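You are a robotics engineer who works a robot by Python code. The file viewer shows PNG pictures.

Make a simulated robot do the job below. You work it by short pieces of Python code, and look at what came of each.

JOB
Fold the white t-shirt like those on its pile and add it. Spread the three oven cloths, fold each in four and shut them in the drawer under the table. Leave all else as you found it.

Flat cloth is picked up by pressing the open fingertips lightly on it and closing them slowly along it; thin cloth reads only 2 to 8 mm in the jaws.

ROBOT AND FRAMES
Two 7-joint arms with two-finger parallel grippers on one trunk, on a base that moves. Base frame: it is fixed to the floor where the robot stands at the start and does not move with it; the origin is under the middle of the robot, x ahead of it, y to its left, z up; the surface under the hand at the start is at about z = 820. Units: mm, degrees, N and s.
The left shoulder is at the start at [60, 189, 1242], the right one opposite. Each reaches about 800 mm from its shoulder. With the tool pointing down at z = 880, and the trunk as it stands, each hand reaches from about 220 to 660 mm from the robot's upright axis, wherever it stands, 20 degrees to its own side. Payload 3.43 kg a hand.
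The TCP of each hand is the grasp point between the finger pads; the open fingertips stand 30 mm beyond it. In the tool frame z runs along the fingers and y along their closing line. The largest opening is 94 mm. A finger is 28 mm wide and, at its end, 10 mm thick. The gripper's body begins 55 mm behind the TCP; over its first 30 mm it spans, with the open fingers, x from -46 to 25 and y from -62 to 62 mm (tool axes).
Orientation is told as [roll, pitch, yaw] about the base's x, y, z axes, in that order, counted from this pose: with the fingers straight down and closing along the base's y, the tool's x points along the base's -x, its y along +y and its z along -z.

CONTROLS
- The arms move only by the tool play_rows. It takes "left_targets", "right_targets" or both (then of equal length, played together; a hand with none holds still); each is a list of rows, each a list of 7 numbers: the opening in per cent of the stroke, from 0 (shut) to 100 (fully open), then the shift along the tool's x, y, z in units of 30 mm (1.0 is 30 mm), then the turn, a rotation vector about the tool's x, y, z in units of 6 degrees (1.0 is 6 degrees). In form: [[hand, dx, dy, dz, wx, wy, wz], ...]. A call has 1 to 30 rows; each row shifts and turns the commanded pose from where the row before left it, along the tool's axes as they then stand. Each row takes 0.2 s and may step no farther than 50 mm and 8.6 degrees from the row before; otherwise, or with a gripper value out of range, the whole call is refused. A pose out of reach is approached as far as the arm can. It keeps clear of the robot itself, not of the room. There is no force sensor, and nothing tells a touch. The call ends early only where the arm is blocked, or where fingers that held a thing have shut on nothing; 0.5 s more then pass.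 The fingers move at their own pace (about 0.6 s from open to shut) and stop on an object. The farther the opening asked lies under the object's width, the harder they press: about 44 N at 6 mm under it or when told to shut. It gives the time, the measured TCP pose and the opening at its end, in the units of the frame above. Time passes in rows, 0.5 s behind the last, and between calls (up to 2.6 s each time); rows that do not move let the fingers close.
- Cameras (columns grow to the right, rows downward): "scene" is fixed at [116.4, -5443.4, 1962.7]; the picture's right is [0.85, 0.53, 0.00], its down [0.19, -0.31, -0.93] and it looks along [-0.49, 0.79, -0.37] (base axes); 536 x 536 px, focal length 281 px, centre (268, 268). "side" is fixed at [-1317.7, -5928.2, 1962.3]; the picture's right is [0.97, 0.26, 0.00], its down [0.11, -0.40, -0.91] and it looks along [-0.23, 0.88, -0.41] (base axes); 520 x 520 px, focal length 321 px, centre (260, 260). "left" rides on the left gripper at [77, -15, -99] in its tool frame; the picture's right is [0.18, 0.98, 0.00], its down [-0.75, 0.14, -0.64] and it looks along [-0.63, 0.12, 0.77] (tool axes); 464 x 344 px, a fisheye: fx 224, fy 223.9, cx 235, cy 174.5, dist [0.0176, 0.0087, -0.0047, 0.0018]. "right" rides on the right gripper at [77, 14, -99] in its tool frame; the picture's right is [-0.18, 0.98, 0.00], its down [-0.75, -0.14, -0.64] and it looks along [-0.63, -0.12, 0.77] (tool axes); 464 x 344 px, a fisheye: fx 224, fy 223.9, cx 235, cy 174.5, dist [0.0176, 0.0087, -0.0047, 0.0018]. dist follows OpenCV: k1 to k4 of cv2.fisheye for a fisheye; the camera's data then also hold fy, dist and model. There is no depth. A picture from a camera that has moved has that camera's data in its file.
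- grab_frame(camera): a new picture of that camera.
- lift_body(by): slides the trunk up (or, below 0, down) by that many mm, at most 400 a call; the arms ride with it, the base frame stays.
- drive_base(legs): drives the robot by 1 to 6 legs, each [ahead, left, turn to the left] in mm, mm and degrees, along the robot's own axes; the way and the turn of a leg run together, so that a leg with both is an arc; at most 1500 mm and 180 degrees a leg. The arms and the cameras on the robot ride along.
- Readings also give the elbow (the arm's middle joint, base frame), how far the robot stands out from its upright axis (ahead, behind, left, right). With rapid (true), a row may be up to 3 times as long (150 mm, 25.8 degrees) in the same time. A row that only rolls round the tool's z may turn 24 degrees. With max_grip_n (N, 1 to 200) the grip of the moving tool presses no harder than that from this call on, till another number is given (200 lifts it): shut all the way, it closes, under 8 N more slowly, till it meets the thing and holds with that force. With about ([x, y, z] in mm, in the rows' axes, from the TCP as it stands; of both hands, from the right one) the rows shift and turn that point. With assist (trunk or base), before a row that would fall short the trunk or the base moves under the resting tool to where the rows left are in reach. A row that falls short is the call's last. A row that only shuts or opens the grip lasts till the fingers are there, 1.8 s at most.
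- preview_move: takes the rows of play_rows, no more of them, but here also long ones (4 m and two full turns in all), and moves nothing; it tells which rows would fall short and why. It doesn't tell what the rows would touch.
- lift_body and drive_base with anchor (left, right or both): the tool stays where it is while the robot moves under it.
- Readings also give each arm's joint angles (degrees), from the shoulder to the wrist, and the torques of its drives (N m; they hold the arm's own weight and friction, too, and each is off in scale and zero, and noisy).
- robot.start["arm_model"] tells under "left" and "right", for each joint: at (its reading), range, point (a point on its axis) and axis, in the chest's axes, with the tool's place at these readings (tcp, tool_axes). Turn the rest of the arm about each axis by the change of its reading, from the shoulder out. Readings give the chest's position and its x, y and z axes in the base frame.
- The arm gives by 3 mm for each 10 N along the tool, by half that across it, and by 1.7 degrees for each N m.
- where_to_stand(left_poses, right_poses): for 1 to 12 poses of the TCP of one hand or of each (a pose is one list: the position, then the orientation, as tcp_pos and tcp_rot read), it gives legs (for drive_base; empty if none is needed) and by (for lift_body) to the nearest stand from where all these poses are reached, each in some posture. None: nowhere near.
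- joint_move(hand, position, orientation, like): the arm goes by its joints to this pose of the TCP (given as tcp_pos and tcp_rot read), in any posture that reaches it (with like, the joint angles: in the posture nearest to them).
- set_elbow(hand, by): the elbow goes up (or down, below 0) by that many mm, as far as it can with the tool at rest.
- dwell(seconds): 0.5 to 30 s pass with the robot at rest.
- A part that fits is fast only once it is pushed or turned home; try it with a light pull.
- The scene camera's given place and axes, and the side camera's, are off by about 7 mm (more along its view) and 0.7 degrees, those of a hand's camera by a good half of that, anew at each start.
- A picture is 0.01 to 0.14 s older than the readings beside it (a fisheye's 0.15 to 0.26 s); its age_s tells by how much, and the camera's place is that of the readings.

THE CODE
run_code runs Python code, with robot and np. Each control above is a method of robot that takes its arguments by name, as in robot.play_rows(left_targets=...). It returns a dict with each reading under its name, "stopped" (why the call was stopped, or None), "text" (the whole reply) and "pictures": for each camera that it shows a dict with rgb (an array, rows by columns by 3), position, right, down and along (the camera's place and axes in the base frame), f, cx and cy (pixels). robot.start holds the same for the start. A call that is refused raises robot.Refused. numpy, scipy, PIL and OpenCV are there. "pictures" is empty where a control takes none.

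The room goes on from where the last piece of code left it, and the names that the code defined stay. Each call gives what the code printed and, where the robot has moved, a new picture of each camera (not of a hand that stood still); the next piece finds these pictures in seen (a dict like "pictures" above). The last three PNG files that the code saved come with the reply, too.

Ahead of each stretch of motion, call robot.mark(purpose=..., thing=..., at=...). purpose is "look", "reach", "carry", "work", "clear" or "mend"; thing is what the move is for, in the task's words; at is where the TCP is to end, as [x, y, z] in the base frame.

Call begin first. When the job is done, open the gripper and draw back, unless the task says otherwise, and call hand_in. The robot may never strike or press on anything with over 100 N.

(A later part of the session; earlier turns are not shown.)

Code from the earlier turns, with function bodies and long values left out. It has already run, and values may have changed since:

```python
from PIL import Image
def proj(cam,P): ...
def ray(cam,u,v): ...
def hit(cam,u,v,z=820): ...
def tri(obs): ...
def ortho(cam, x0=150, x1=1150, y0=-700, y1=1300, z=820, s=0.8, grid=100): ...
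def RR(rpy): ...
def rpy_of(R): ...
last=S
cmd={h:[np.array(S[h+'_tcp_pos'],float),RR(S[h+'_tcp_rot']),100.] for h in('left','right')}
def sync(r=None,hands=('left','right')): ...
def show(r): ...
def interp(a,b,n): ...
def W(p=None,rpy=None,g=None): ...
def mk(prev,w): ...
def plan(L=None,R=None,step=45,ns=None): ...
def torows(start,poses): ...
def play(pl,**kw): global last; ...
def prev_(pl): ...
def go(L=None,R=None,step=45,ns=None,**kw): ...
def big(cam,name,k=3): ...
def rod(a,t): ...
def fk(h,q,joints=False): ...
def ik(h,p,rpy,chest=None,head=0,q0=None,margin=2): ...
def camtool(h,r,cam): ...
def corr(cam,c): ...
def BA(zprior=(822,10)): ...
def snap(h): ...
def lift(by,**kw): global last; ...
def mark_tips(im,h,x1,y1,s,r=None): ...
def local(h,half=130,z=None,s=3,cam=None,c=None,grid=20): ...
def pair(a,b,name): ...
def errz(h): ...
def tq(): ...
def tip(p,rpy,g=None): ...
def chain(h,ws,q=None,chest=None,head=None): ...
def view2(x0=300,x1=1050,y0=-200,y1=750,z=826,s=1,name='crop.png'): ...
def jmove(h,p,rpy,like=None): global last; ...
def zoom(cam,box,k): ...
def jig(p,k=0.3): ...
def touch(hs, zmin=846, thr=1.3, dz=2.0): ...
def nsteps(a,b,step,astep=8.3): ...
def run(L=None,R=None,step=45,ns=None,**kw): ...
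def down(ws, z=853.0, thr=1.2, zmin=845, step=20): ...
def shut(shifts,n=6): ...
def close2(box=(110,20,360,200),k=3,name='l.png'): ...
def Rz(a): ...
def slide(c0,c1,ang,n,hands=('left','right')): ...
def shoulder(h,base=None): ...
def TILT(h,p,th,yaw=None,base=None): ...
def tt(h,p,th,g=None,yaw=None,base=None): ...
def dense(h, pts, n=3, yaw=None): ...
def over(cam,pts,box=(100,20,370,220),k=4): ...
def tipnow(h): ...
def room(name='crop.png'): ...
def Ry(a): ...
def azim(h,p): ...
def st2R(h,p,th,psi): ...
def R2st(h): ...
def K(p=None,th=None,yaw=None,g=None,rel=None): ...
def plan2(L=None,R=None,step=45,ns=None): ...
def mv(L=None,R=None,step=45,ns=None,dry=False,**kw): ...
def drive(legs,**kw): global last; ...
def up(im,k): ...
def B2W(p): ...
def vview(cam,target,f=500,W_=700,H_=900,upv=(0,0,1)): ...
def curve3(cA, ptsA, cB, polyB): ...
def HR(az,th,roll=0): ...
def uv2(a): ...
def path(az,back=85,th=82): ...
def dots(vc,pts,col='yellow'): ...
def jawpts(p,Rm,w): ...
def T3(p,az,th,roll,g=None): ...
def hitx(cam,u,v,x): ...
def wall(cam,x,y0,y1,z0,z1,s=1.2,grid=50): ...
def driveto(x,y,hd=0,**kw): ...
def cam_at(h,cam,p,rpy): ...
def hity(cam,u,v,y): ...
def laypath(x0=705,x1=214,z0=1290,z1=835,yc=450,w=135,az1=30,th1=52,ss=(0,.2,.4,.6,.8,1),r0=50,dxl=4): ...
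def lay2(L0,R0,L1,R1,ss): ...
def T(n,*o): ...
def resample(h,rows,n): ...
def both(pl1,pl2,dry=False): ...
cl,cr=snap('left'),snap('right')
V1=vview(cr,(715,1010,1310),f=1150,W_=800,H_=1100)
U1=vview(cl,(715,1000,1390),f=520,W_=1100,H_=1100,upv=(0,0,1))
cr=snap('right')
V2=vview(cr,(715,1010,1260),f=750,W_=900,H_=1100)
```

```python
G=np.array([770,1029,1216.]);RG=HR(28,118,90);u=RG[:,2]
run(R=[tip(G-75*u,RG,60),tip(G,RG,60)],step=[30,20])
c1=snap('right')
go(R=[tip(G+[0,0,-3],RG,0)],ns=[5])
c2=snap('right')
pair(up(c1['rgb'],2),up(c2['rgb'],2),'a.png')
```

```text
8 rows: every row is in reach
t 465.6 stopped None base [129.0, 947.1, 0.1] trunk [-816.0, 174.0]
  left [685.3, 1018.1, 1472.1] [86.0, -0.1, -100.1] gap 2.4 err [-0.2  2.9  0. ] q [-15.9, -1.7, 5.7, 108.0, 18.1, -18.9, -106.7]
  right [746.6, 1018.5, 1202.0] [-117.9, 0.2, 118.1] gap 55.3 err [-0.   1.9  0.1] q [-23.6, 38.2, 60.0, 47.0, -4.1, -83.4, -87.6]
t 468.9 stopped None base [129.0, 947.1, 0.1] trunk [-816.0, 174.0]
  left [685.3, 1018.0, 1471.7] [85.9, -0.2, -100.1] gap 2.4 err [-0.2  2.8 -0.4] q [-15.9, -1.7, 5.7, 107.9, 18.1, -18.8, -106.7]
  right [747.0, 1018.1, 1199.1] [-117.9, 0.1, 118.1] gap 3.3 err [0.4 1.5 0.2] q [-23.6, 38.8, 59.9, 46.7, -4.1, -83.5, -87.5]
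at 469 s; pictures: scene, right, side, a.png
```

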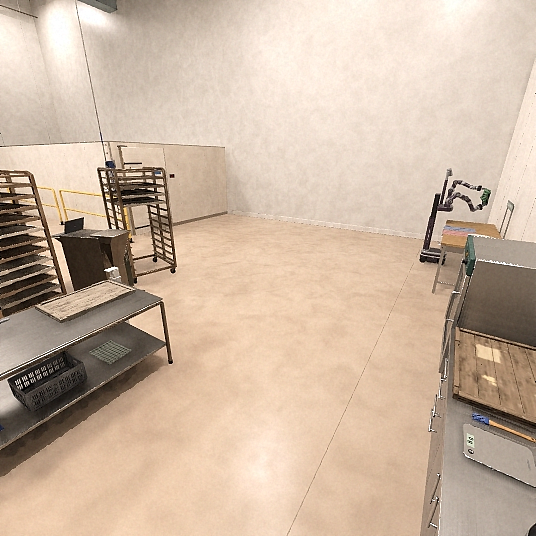

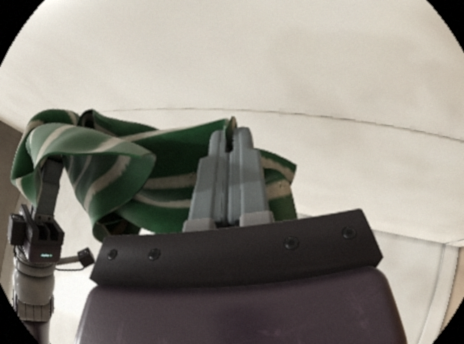

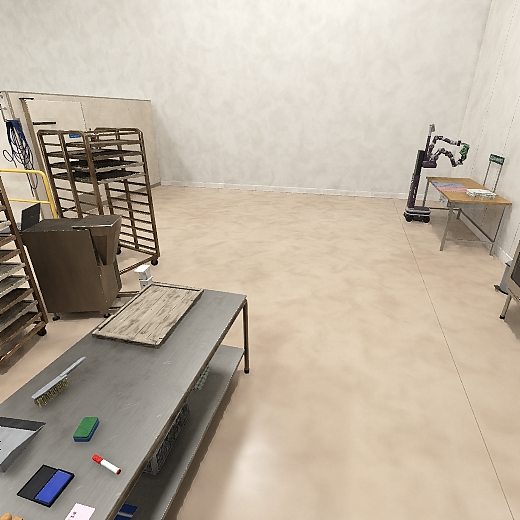

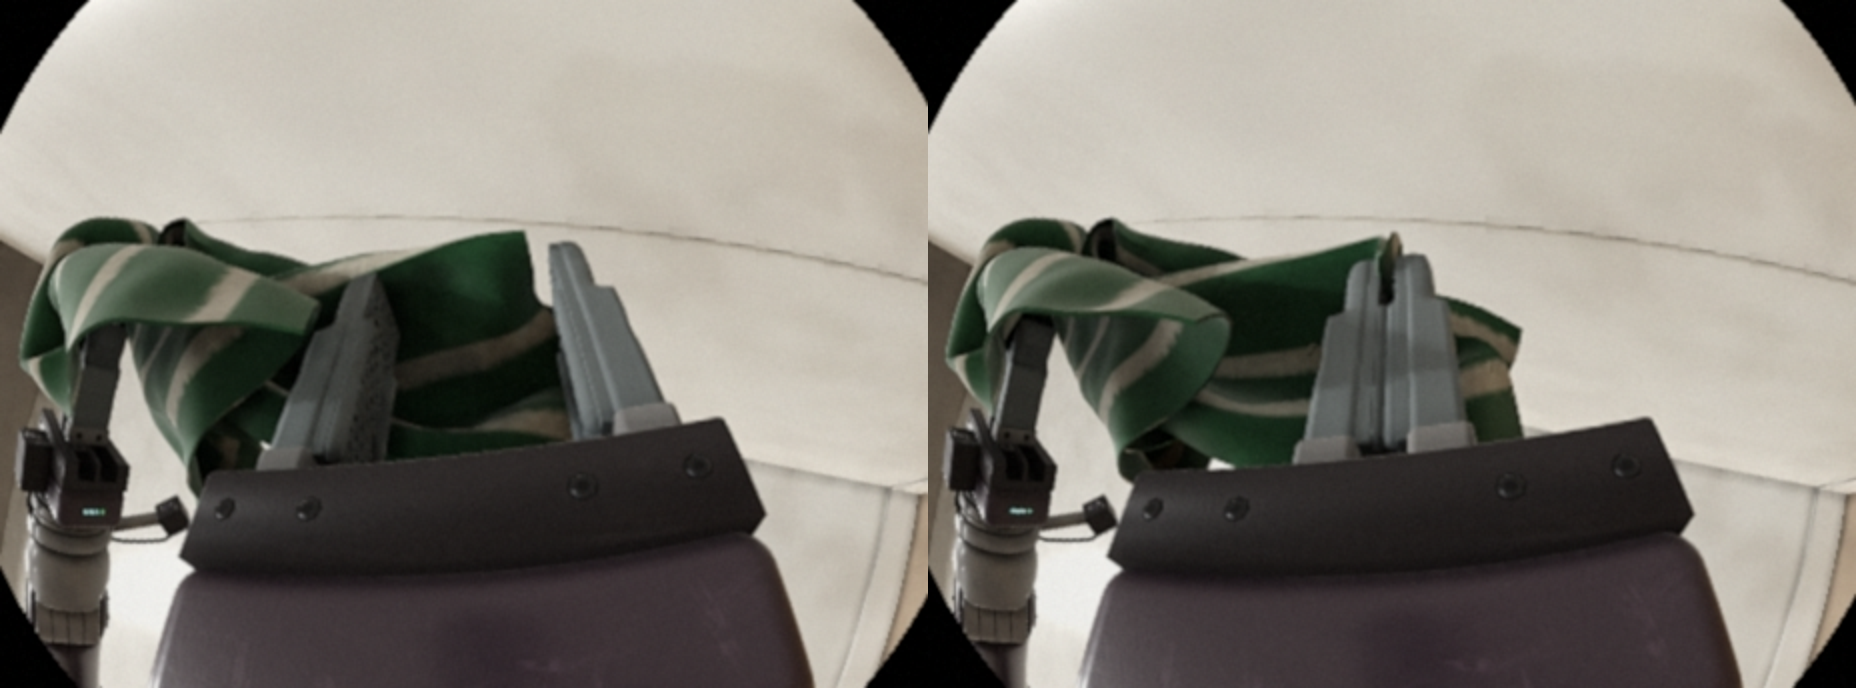

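```python
p=tipnow('left');RL=cmd['left'][1]
robot.mark(purpose='mend',thing='green oven cloth',at=[660,1018,1512])
go(L=[tip(p+[-1,0,1],RL,0)],ns=[4],max_grip_n=4)
go(L=[tip(p+[-22,2,30],RL,0)],step=8)
cl,cr=snap('left'),snap('right')
pair(up(cl['rgb'],2),up(cr['rgb'],2),'a.png');print(last['left_joint torques'],last['right_joint torques'])
```

```text
t 471.1 stopped None base [129.0, 947.1, 0.1] trunk [-816.0, 174.0]
  left [684.6, 1018.0, 1473.4] [85.9, -0.2, -100.1] gap 2.9 err [0.1 2.8 0.3] q [-15.9, -1.8, 5.6, 107.9, 18.4, -18.5, -106.9]
  right [746.8, 1018.1, 1198.5] [-117.7, 0.1, 118.1] gap 3.2 err [ 0.2  1.5 -0.4] q [-23.6, 38.7, 60.0, 46.9, -4.1, -83.4, -87.5]
t 472.8 stopped None base [129.0, 947.1, 0.1] trunk [-816.0, 174.0]
  left [662.7, 1020.1, 1501.6] [85.8, -0.2, -100.1] gap 2.9 err [-0.8  2.9 -0.5] q [-16.7, -4.9, 2.1, 109.1, 28.4, -13.8, -117.1]
  right [746.7, 1018.2, 1198.8] [-117.8, 0.1, 118.1] gap 3.2 err [ 0.1  1.6 -0.1] q [-23.6, 38.7, 59.9, 46.8, -4.1, -83.4, -87.5]
[0.08, -7.54, -8.02, -6.77, -0.08, -1.08, -0.09] [0.19, -14.17, -9.89, -5.2, 0.08, -0.96, 0.0]
at 473 s; pictures: scene, left, side, a.png
```

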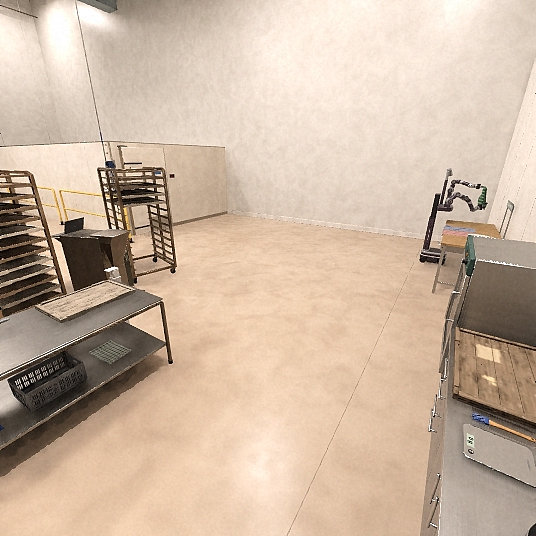

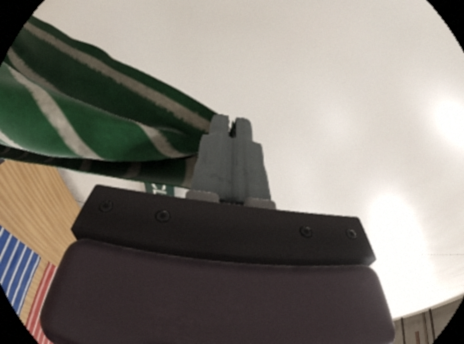

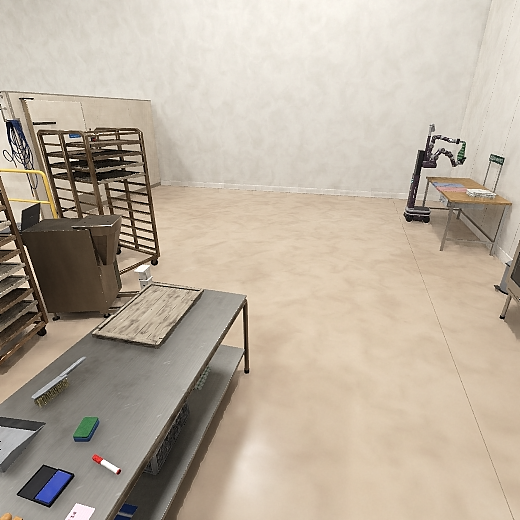

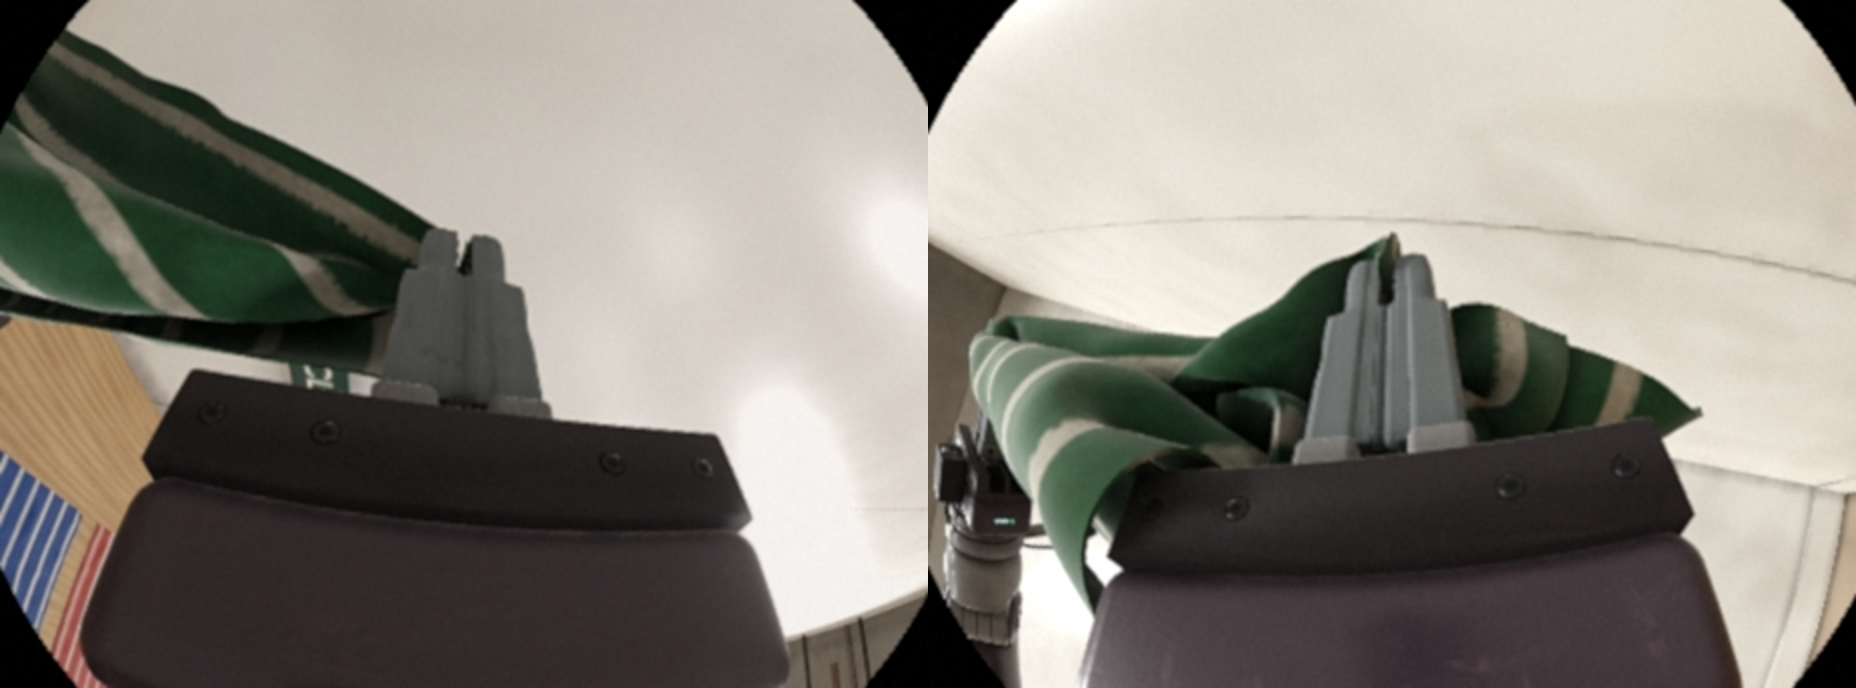

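```python
p=tipnow('left')
go(L=[tip(p+[2,0,0],RL,0)],ns=[3],max_grip_n=200)
robot.mark(purpose='clear',thing='green oven cloth',at=[560,920,1160])
run(R=[tip(G+[-3,-2,-4],RG,50),T3((700,975,1180),26,110,90,60),T3((585,915,1165),20,100,90,80)],step=30,ns=[3,3,4])
cl,cr=snap('left'),snap('right')
V1=vview(cr,(700,1005,1220),f=520,W_=800,H_=950)
pair(up(cl['rgb'],2),Image.fromarray(V1['rgb']),'a.png');room()
```

```text
t 474.8 stopped None base [129.0, 947.1, 0.1] trunk [-816.0, 174.0]
  left [664.9, 1019.9, 1502.0] [85.8, -0.1, -100.1] gap 2.3 err [-0.6  2.7 -0.1] q [-16.6, -4.4, 1.9, 108.6, 28.6, -13.6, -117.4]
  right [746.8, 1018.2, 1198.8] [-117.8, 0.1, 118.1] gap 3.2 err [ 0.2  1.6 -0.1] q [-23.6, 38.7, 59.9, 46.8, -4.1, -83.4, -87.5]
12 rows: every row is in reach
t 477.8 stopped None base [129.0, 947.1, 0.1] trunk [-816.0, 174.0]
  left [664.3, 1019.3, 1502.2] [85.8, -0.1, -100.1] gap 2.3 err [-1.2  2.1  0.1] q [-16.6, -4.5, 2.6, 109.0, 27.1, -14.4, -115.8]
  right [556.8, 905.9, 1159.8] [-99.9, 0.2, 109.9] gap 75.2 err [-0.4  1.   0. ] q [-23.7, -2.5, 83.5, 98.2, 3.7, -99.1, -90.3]
at 480 s; pictures: scene, right, side, a.png, crop.png
```

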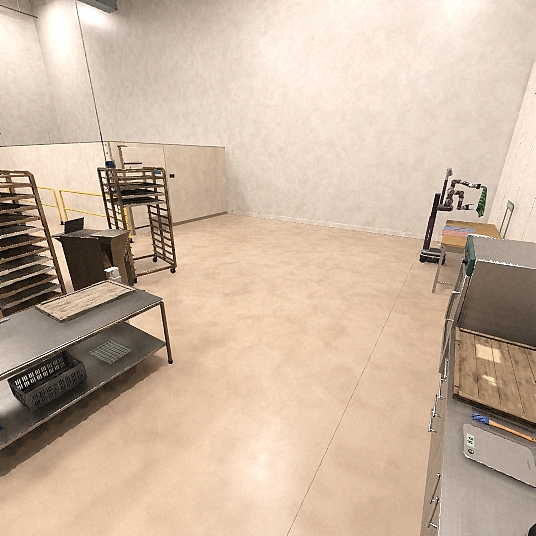

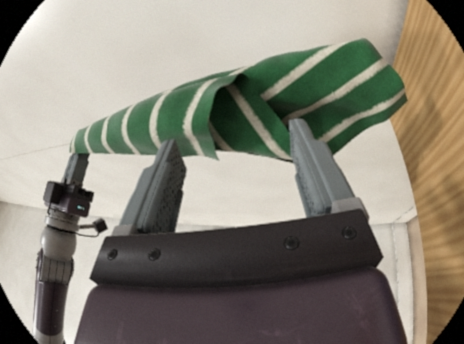

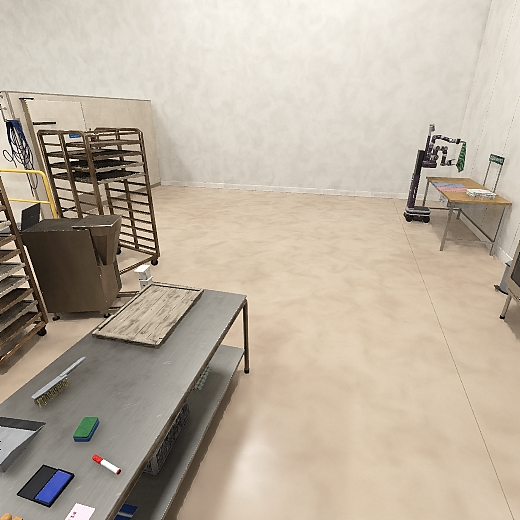

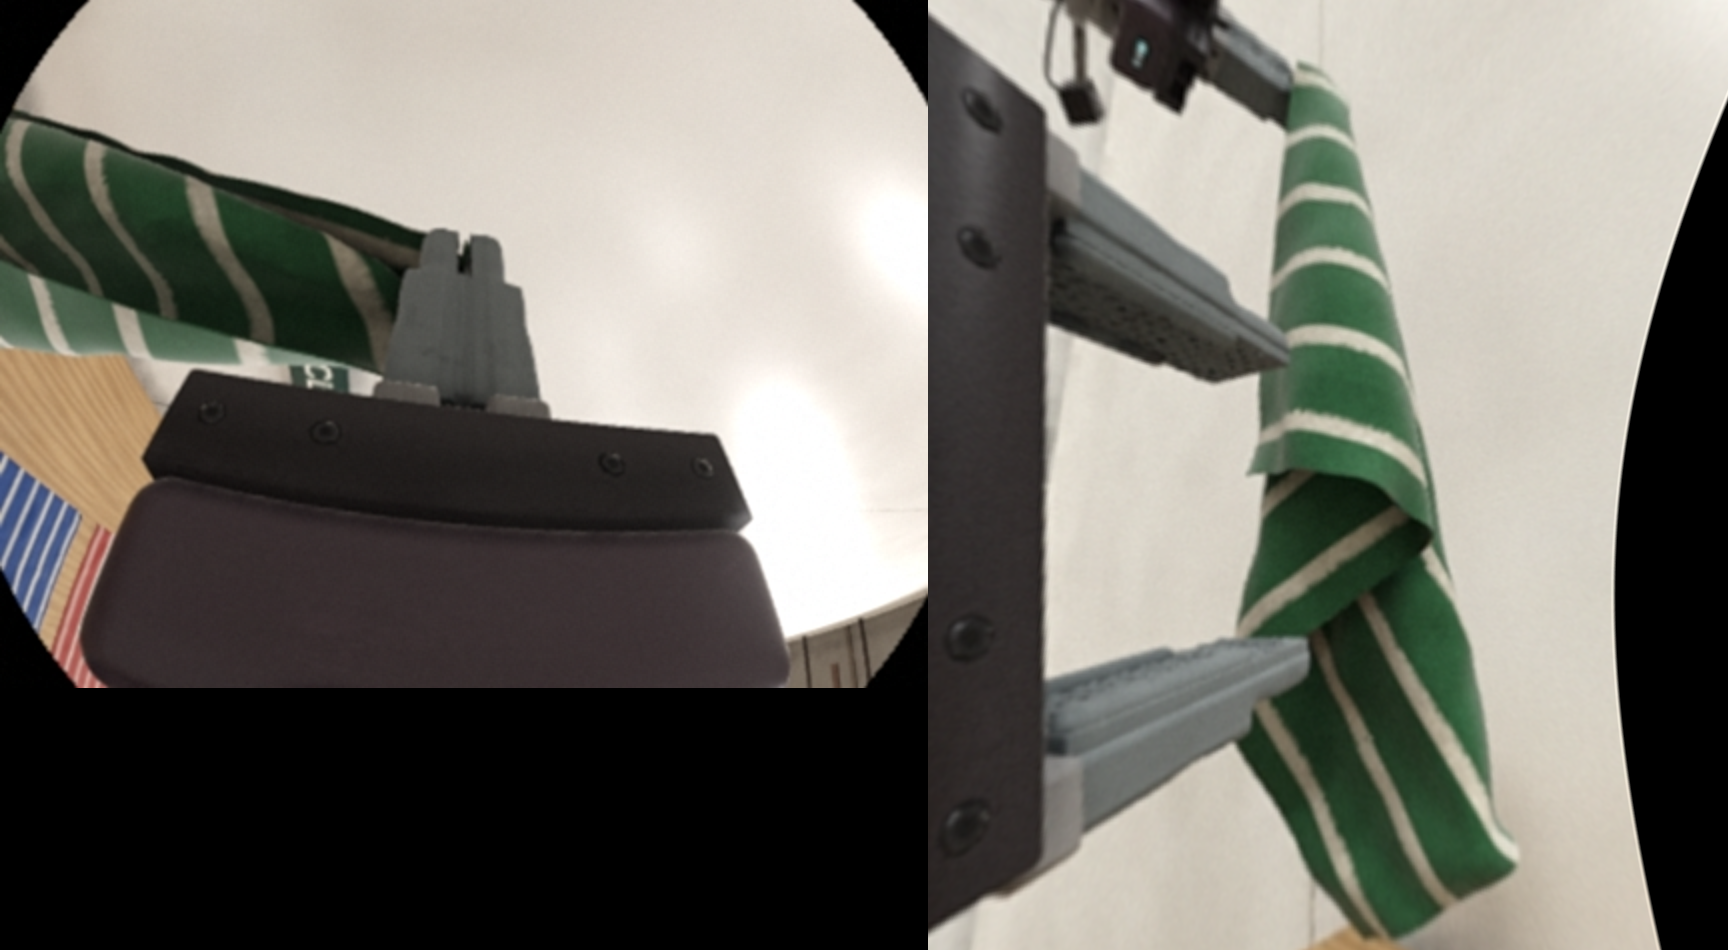

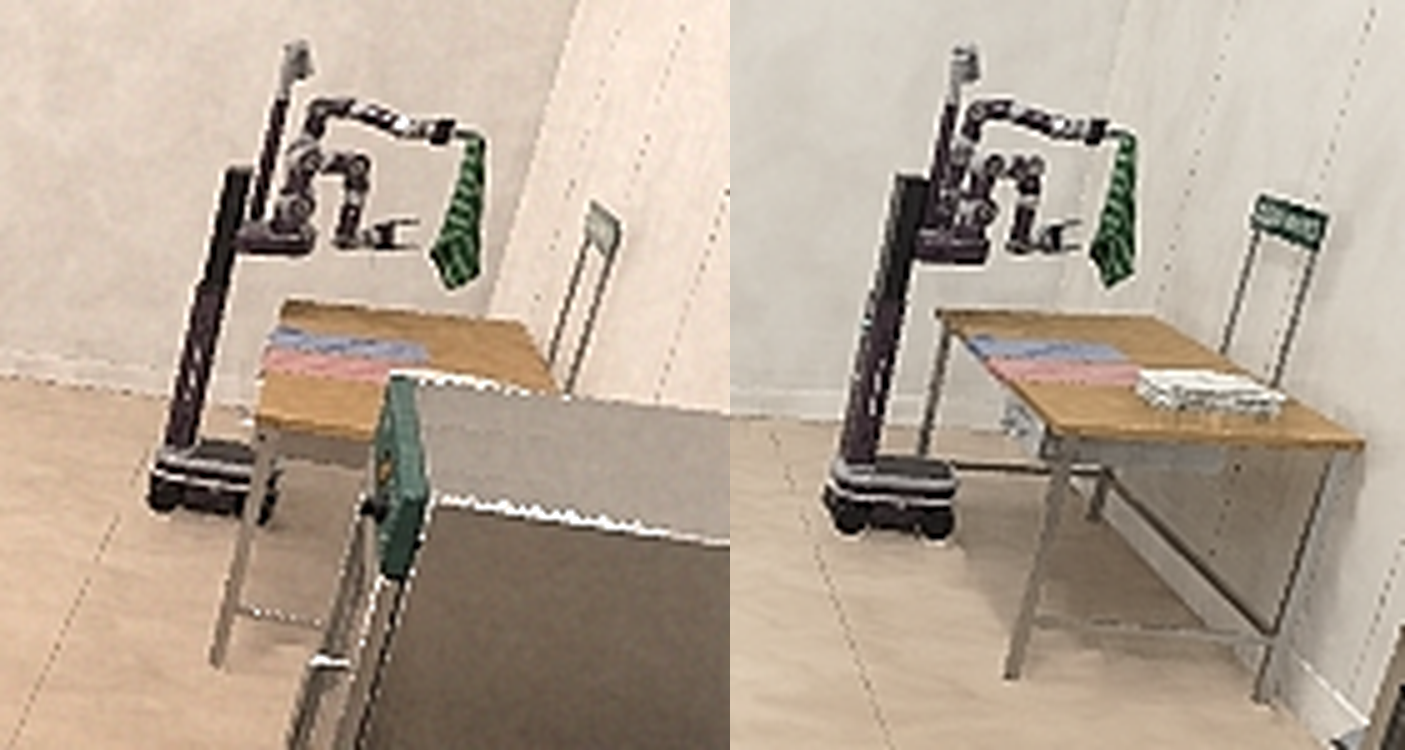

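```python
d=ray(V1,320,474)
for s in(260,280,300,320):p=V1['position']+s*d;print(np.round(p),round(np.linalg.norm(p-tipnow('left'))))
robot.mark(purpose='reach',thing='green oven cloth',at=[665,1000,1235])
run(R=[T3((612,985,1195),8,118,90,66)],step=30)
cl,cr=snap('left'),snap('right')
V2=vview(cr,(690,1005,1235),f=620,W_=950,H_=950)
pair(Image.fromarray(V2['rgb']),zoom(V1,(230,300,560,620),3),'a.png')
```

```text
[ 641. 1002. 1207.] 298
[ 652. 1017. 1213.] 291
[ 663. 1033. 1219.] 284
[ 674. 1048. 1225.] 278
3 rows: every row is in reach
t 481.7 stopped None base [129.0, 947.1, 0.1] trunk [-816.0, 174.0]
  left [665.3, 1020.4, 1502.0] [85.8, -0.1, -100.1] gap 2.3 err [-0.2  3.2 -0.1] q [-16.6, -4.5, 2.5, 108.9, 27.1, -14.3, -115.9]
  right [585.9, 983.3, 1181.1] [-118.1, -0.1, 97.9] gap 62.1 err [0.1 2.  0.2] q [-42.5, 17.4, 80.4, 69.4, 31.7, -107.4, -97.5]
at 483 s; pictures: scene, right, side, a.png
```

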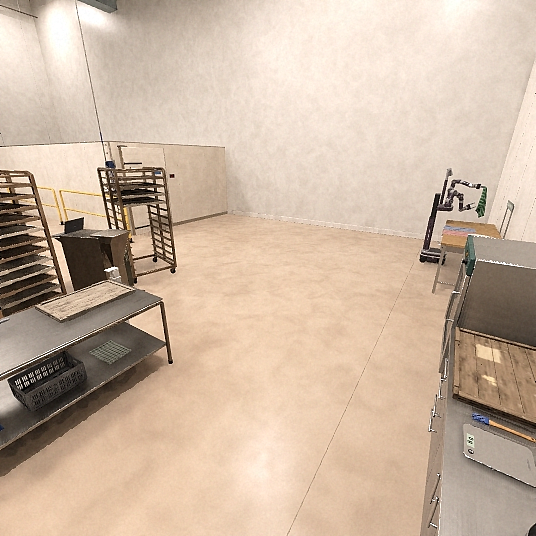

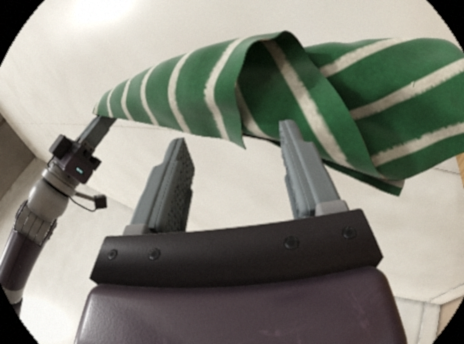

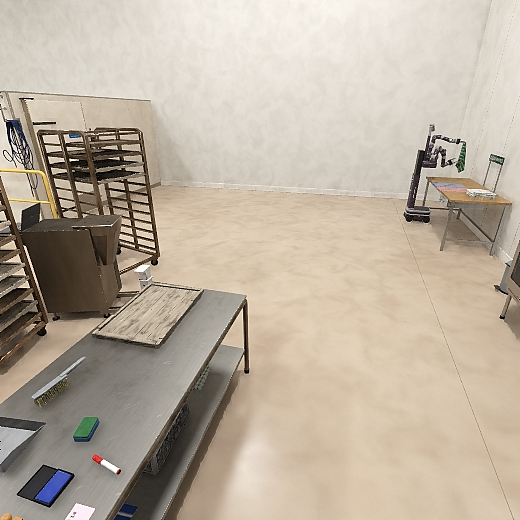

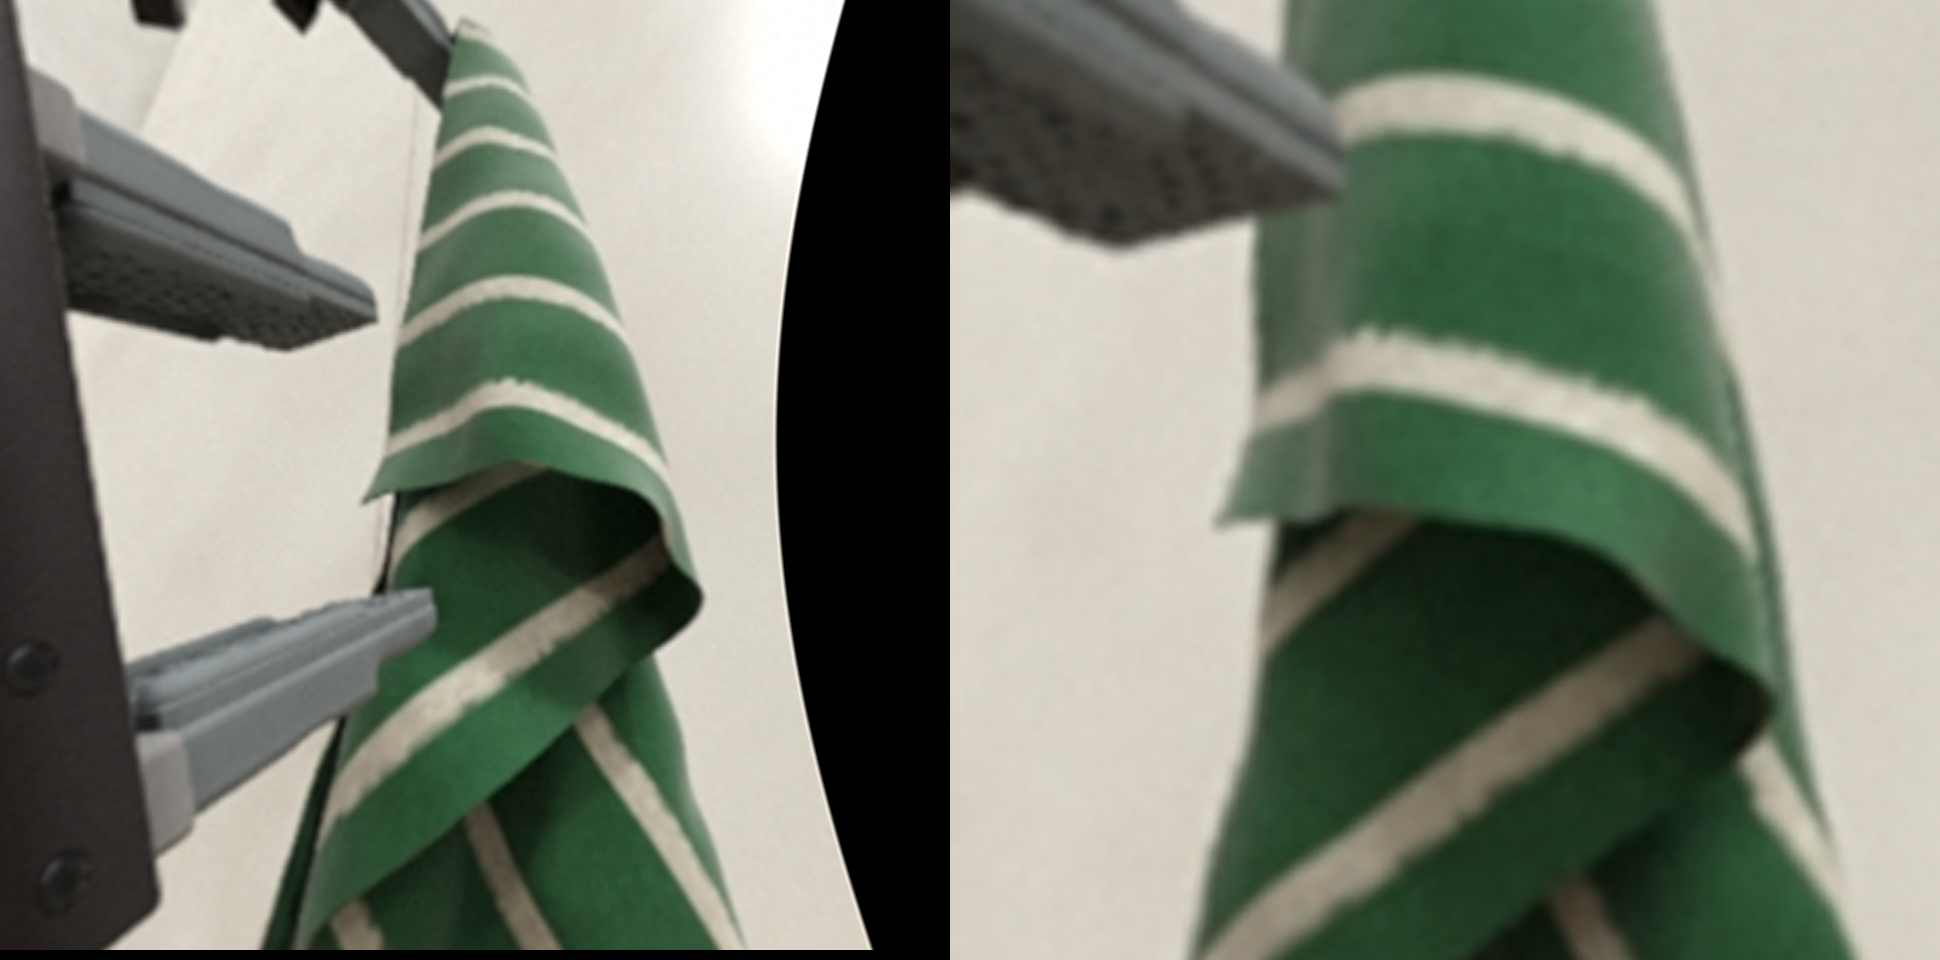

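```python
z1=lambda a,b:(230+(a-950)/3,300+b/3)
T('C1',(V1,*z1(1215,524)),(V2,362,503));T('s6',(V1,*z1(1252,422)),(V2,386,447));T('kink',(V1,*z1(1370,360)),(V2,512,393))
print('edge');curve3(V2,[(400,492),(450,480),(500,463),(560,470),(630,488),(702,597)],V1,[z1(*p) for p in[(1215,524),(1320,518),(1370,507),(1460,522),(1580,540),(1660,600),(1772,700)]])
print('inner stripe5');curve3(V2,[(405,545),(440,510),(480,487)],V1,[z1(*p) for p in[(1265,620),(1320,572),(1400,520)]])
print('inner stripe6');curve3(V2,[(350,780),(430,705),(520,648),(600,595)],V1,[z1(*p) for p in[(1200,960),(1400,830),(1550,730),(1690,640)]])
print('top');T('s5',(V2,399,340),(U1,0,0)) if 0 else None
pair(up(cl['rgb'],2),Image.fromarray(vview(cl,(690,1005,1330),f=500,W_=800,H_=700,upv=(1,0,0))['rgb']),'a.png')
```

```text
C1 [ 662. 1034. 1219.] [0.8 0.8]
s6 [ 661. 1022. 1237.] [1.6 1.6]
kink [ 635.  958. 1220.] [0.2 0.2]
edge
(400, 492) [326. 474.] [ 645. 1003. 1208.] 0.0
(450, 480) [343. 473.] [ 637.  978. 1201.] 0.0
(500, 463) [355. 472.] [ 626.  957. 1194.] 0.0
(560, 470) [391. 472.] [ 637.  946. 1194.] 0.0
(630, 488) [434. 479.] [ 649.  934. 1191.] 0.1
(702, 597) [501. 531.] [ 691.  932. 1175.] 0.0
inner stripe5
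(405, 545) [362. 485.] [ 720. 1062. 1230.] 0.0
(440, 510) [353. 491.] [ 653.  992. 1200.] 2.0
(480, 487) [353. 491.] [ 630.  963. 1189.] 1.7
inner stripe6
(350, 780) [313. 620.] [ 659. 1026. 1135.] 3.4
(430, 705) [353. 594.] [ 667. 1005. 1150.] 0.0
(520, 648) [404. 560.] [ 682.  984. 1166.] 0.0
(600, 595) [460. 524.] [ 706.  967. 1186.] 0.0
top
at 483 s; pictures: a.png
```

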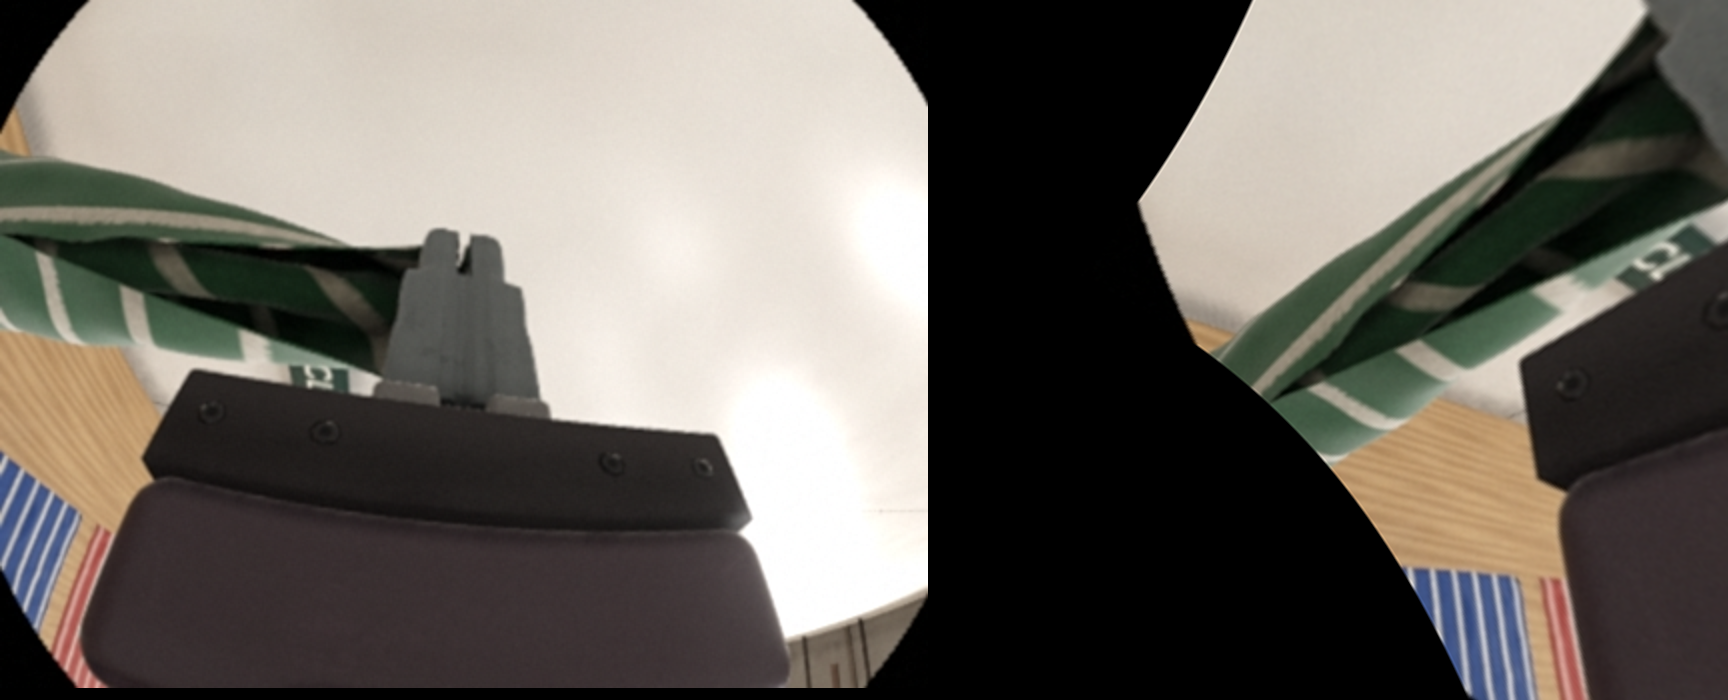

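```python
cl,cr=snap('left'),snap('right')
V2=vview(cr,(690,1005,1270),f=620,W_=900,H_=950);U2=vview(cl,(690,1005,1330),f=700,W_=900,H_=950,upv=(1,0,0))
pair(Image.fromarray(V2['rgb']),Image.fromarray(U2['rgb']),'a.png');print(cl['position'],cr['position'])
```

```text
[ 578.29570999 1111.74882512 1498.37154315] [ 519.22243186  893.96929119 1122.05860938]
at 485 s; pictures: a.png
```

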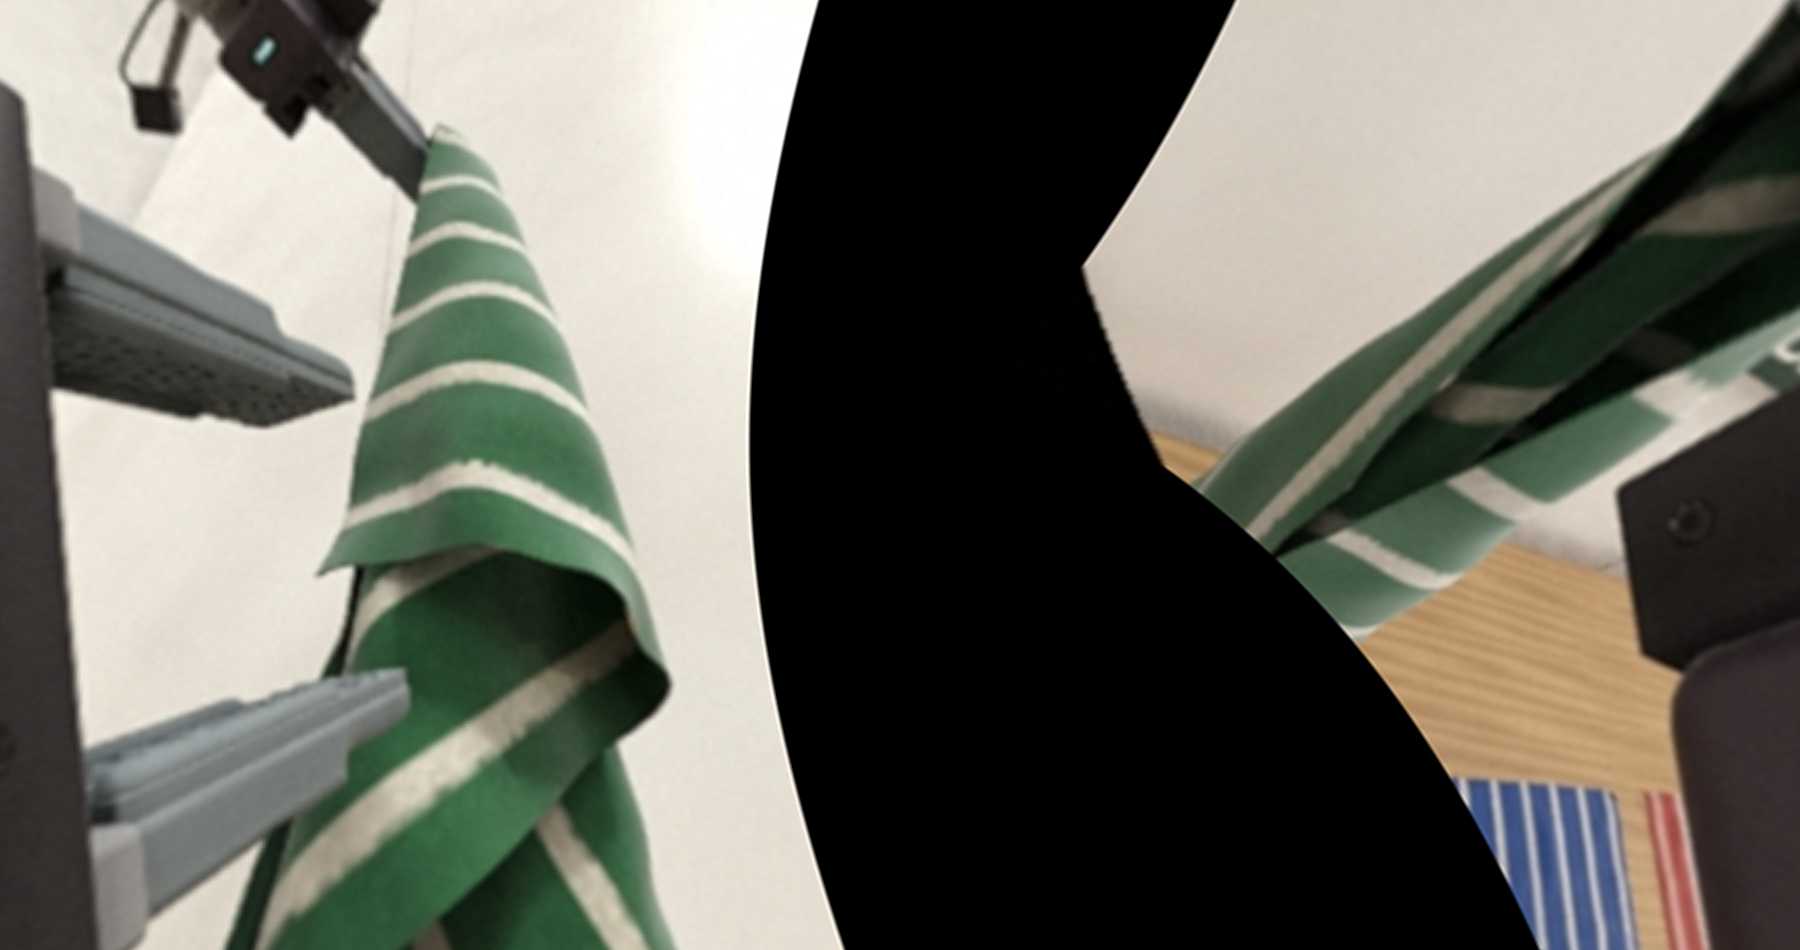

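```python
cR=snap('right');cL=snap('left')
C1=np.array([658,1032,1219.])
V3=vview(cR,C1,f=420,W_=700,H_=800);U3=vview(cL,C1,f=900,W_=800,H_=800)
a=dots(V3,[C1]+jawpts(tipnow('right'),cmd['right'][1],62));b=dots(U3,[C1])
im=Image.new('RGB',(1500,800));im.paste(a,(0,0));im.paste(b,(700,0));im.save('a.png')
im=Image.new('RGB',(1856,688));im.paste(Image.fromarray(cR['rgb']).resize((928,688),Image.BICUBIC),(0,0));im.paste(Image.fromarray(cL['rgb']).resize((928,688),Image.BICUBIC),(928,0));im.save('b.png')
sc=robot.grab_frame(camera='scene')['pictures']['scene'];sd=robot.grab_frame(camera='side')['pictures']['side']
def crop(c,P,hw,k):
    u,v=proj(c,np.array(P,float));return Image.fromarray(c['rgb']).crop((int(u-hw),int(v-hw),int(u+hw),int(v+hw))).resize((2*hw*k,2*hw*k),Image.BICUBIC)
im=Image.new('RGB',(1400,700));im.paste(crop(sc,C1,35,10),(0,0));im.paste(crop(sd,C1,35,10),(700,0));im.save('c.png')
```

```text
at 485 s; pictures: a.png, b.png, c.png
```

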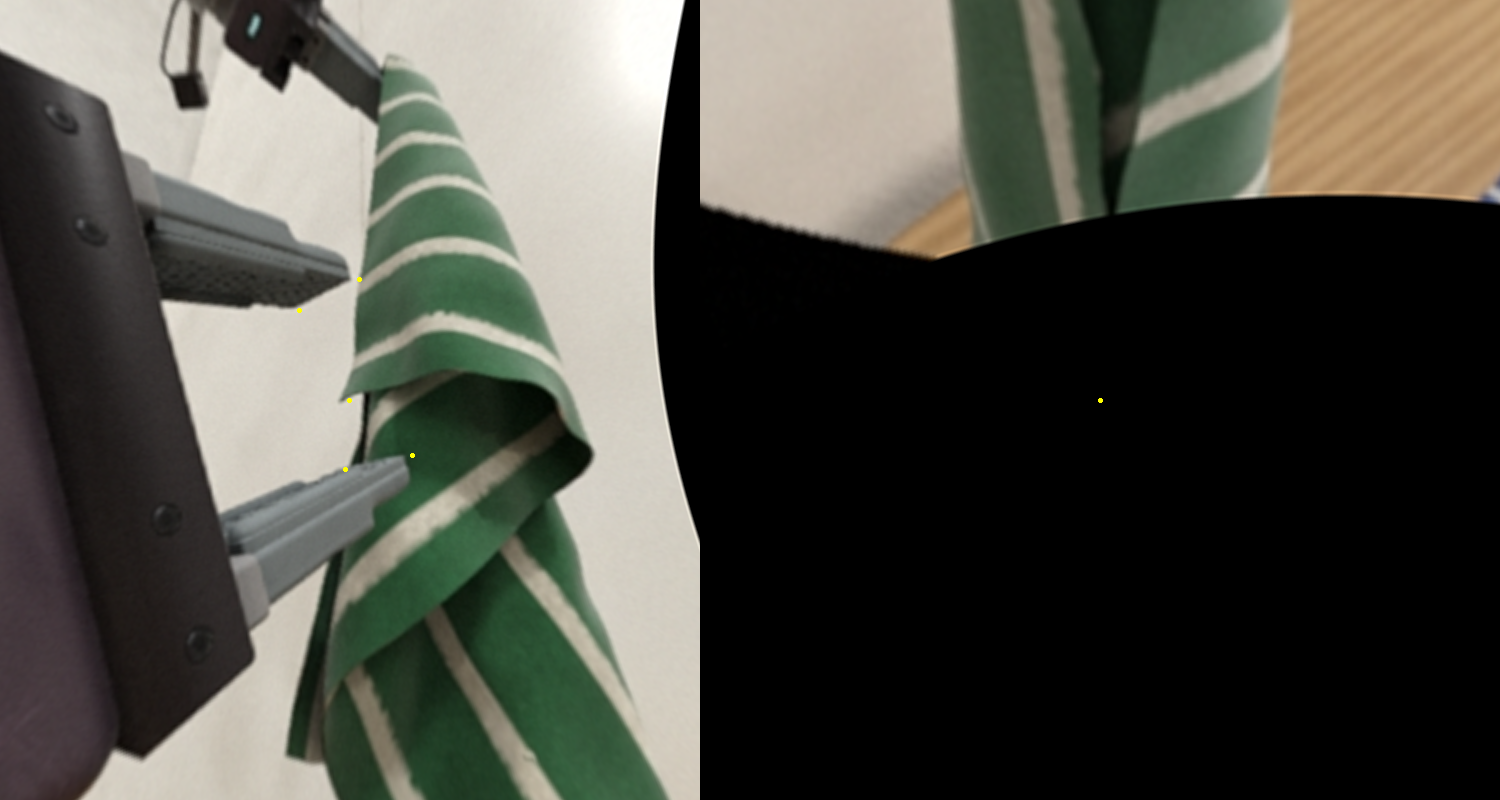

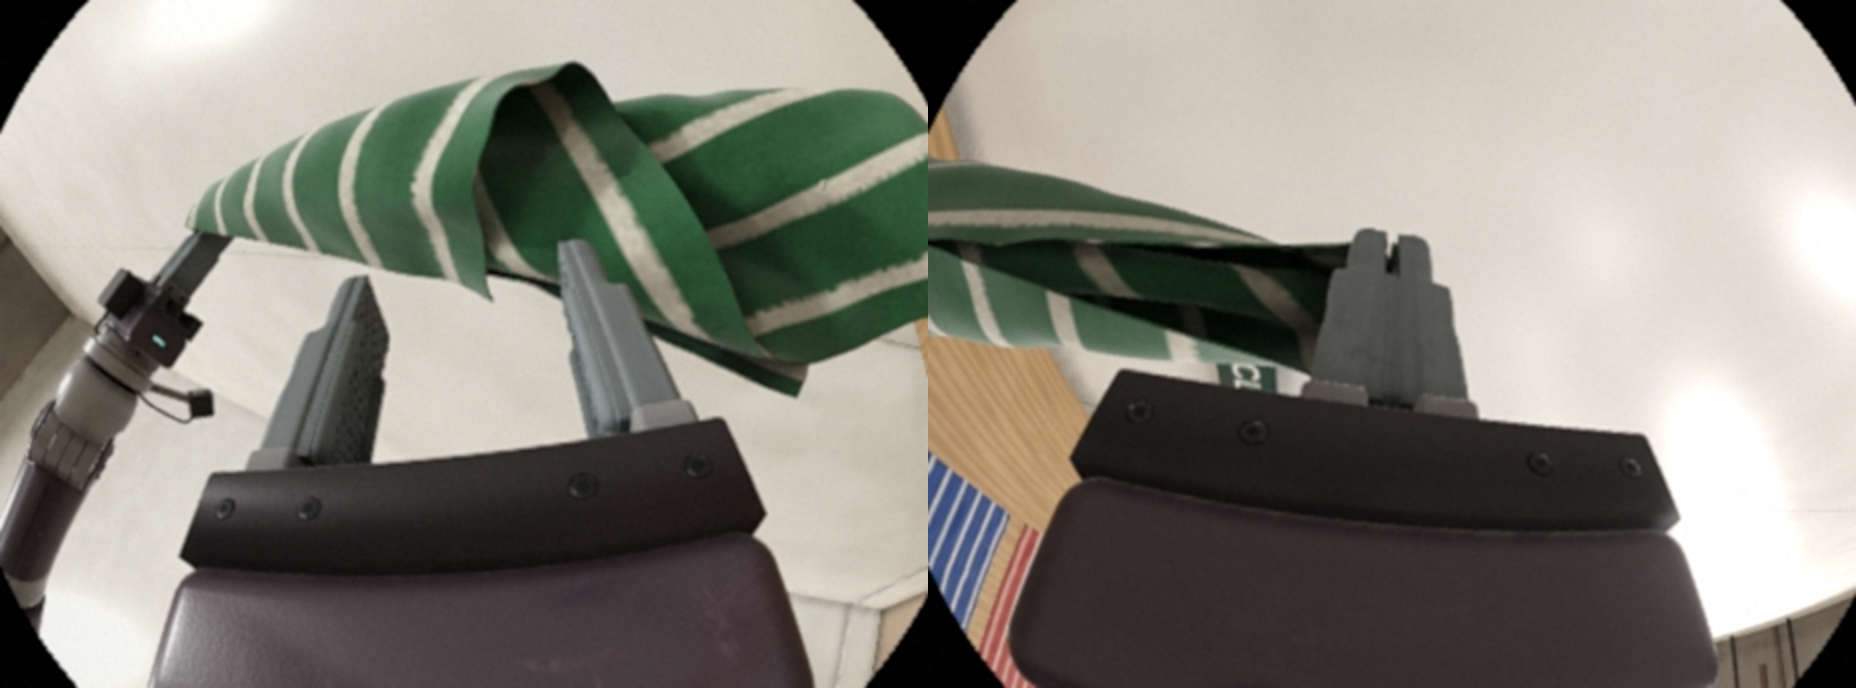

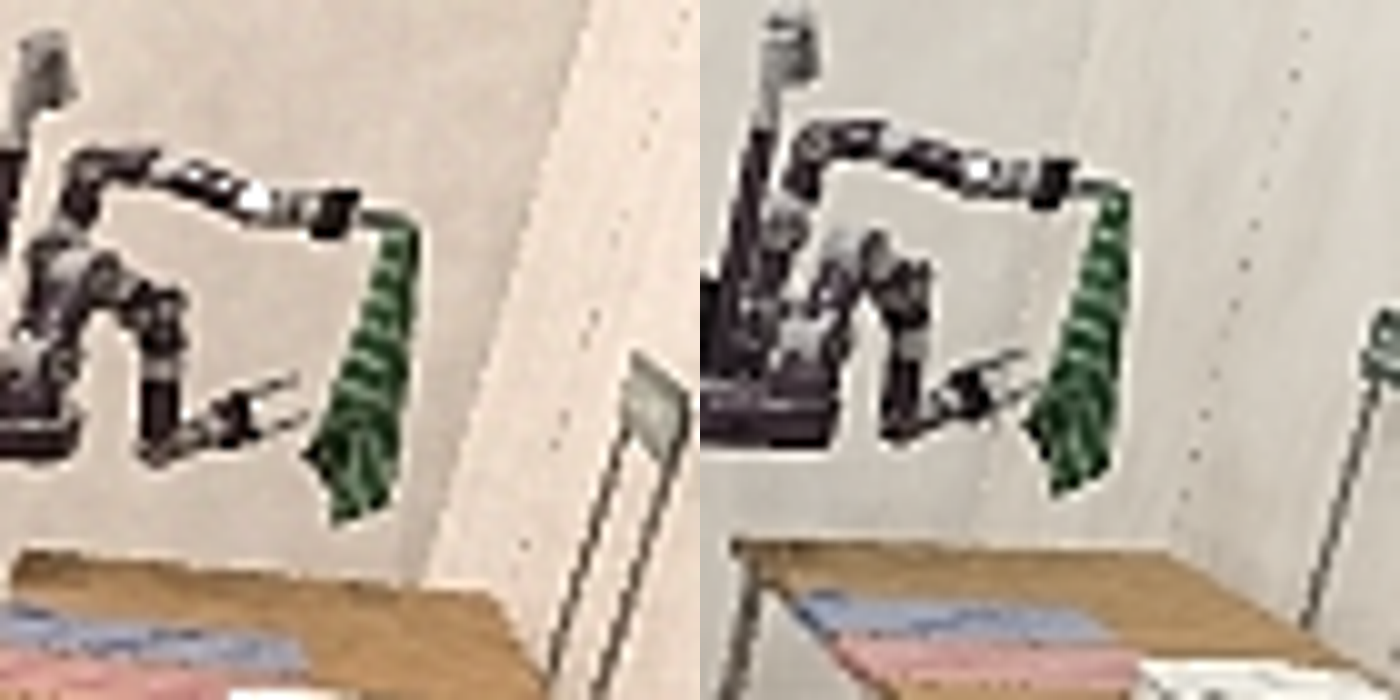

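```python
U4=vview(cL,(668,1025,1350.),f=700,W_=900,H_=900)
V4=vview(cR,(668,1025,1290.),f=600,W_=800,H_=900)
im=Image.new('RGB',(1700,900));im.paste(Image.fromarray(V4['rgb']),(0,0));im.paste(Image.fromarray(U4['rgb']),(800,0));im.save('a.png')
print(cL['position'],cR['position'])
```

```text
[ 578.29570999 1111.74882512 1498.37154315] [ 519.22243186  893.96929119 1122.05860938]
at 485 s; pictures: a.png
```

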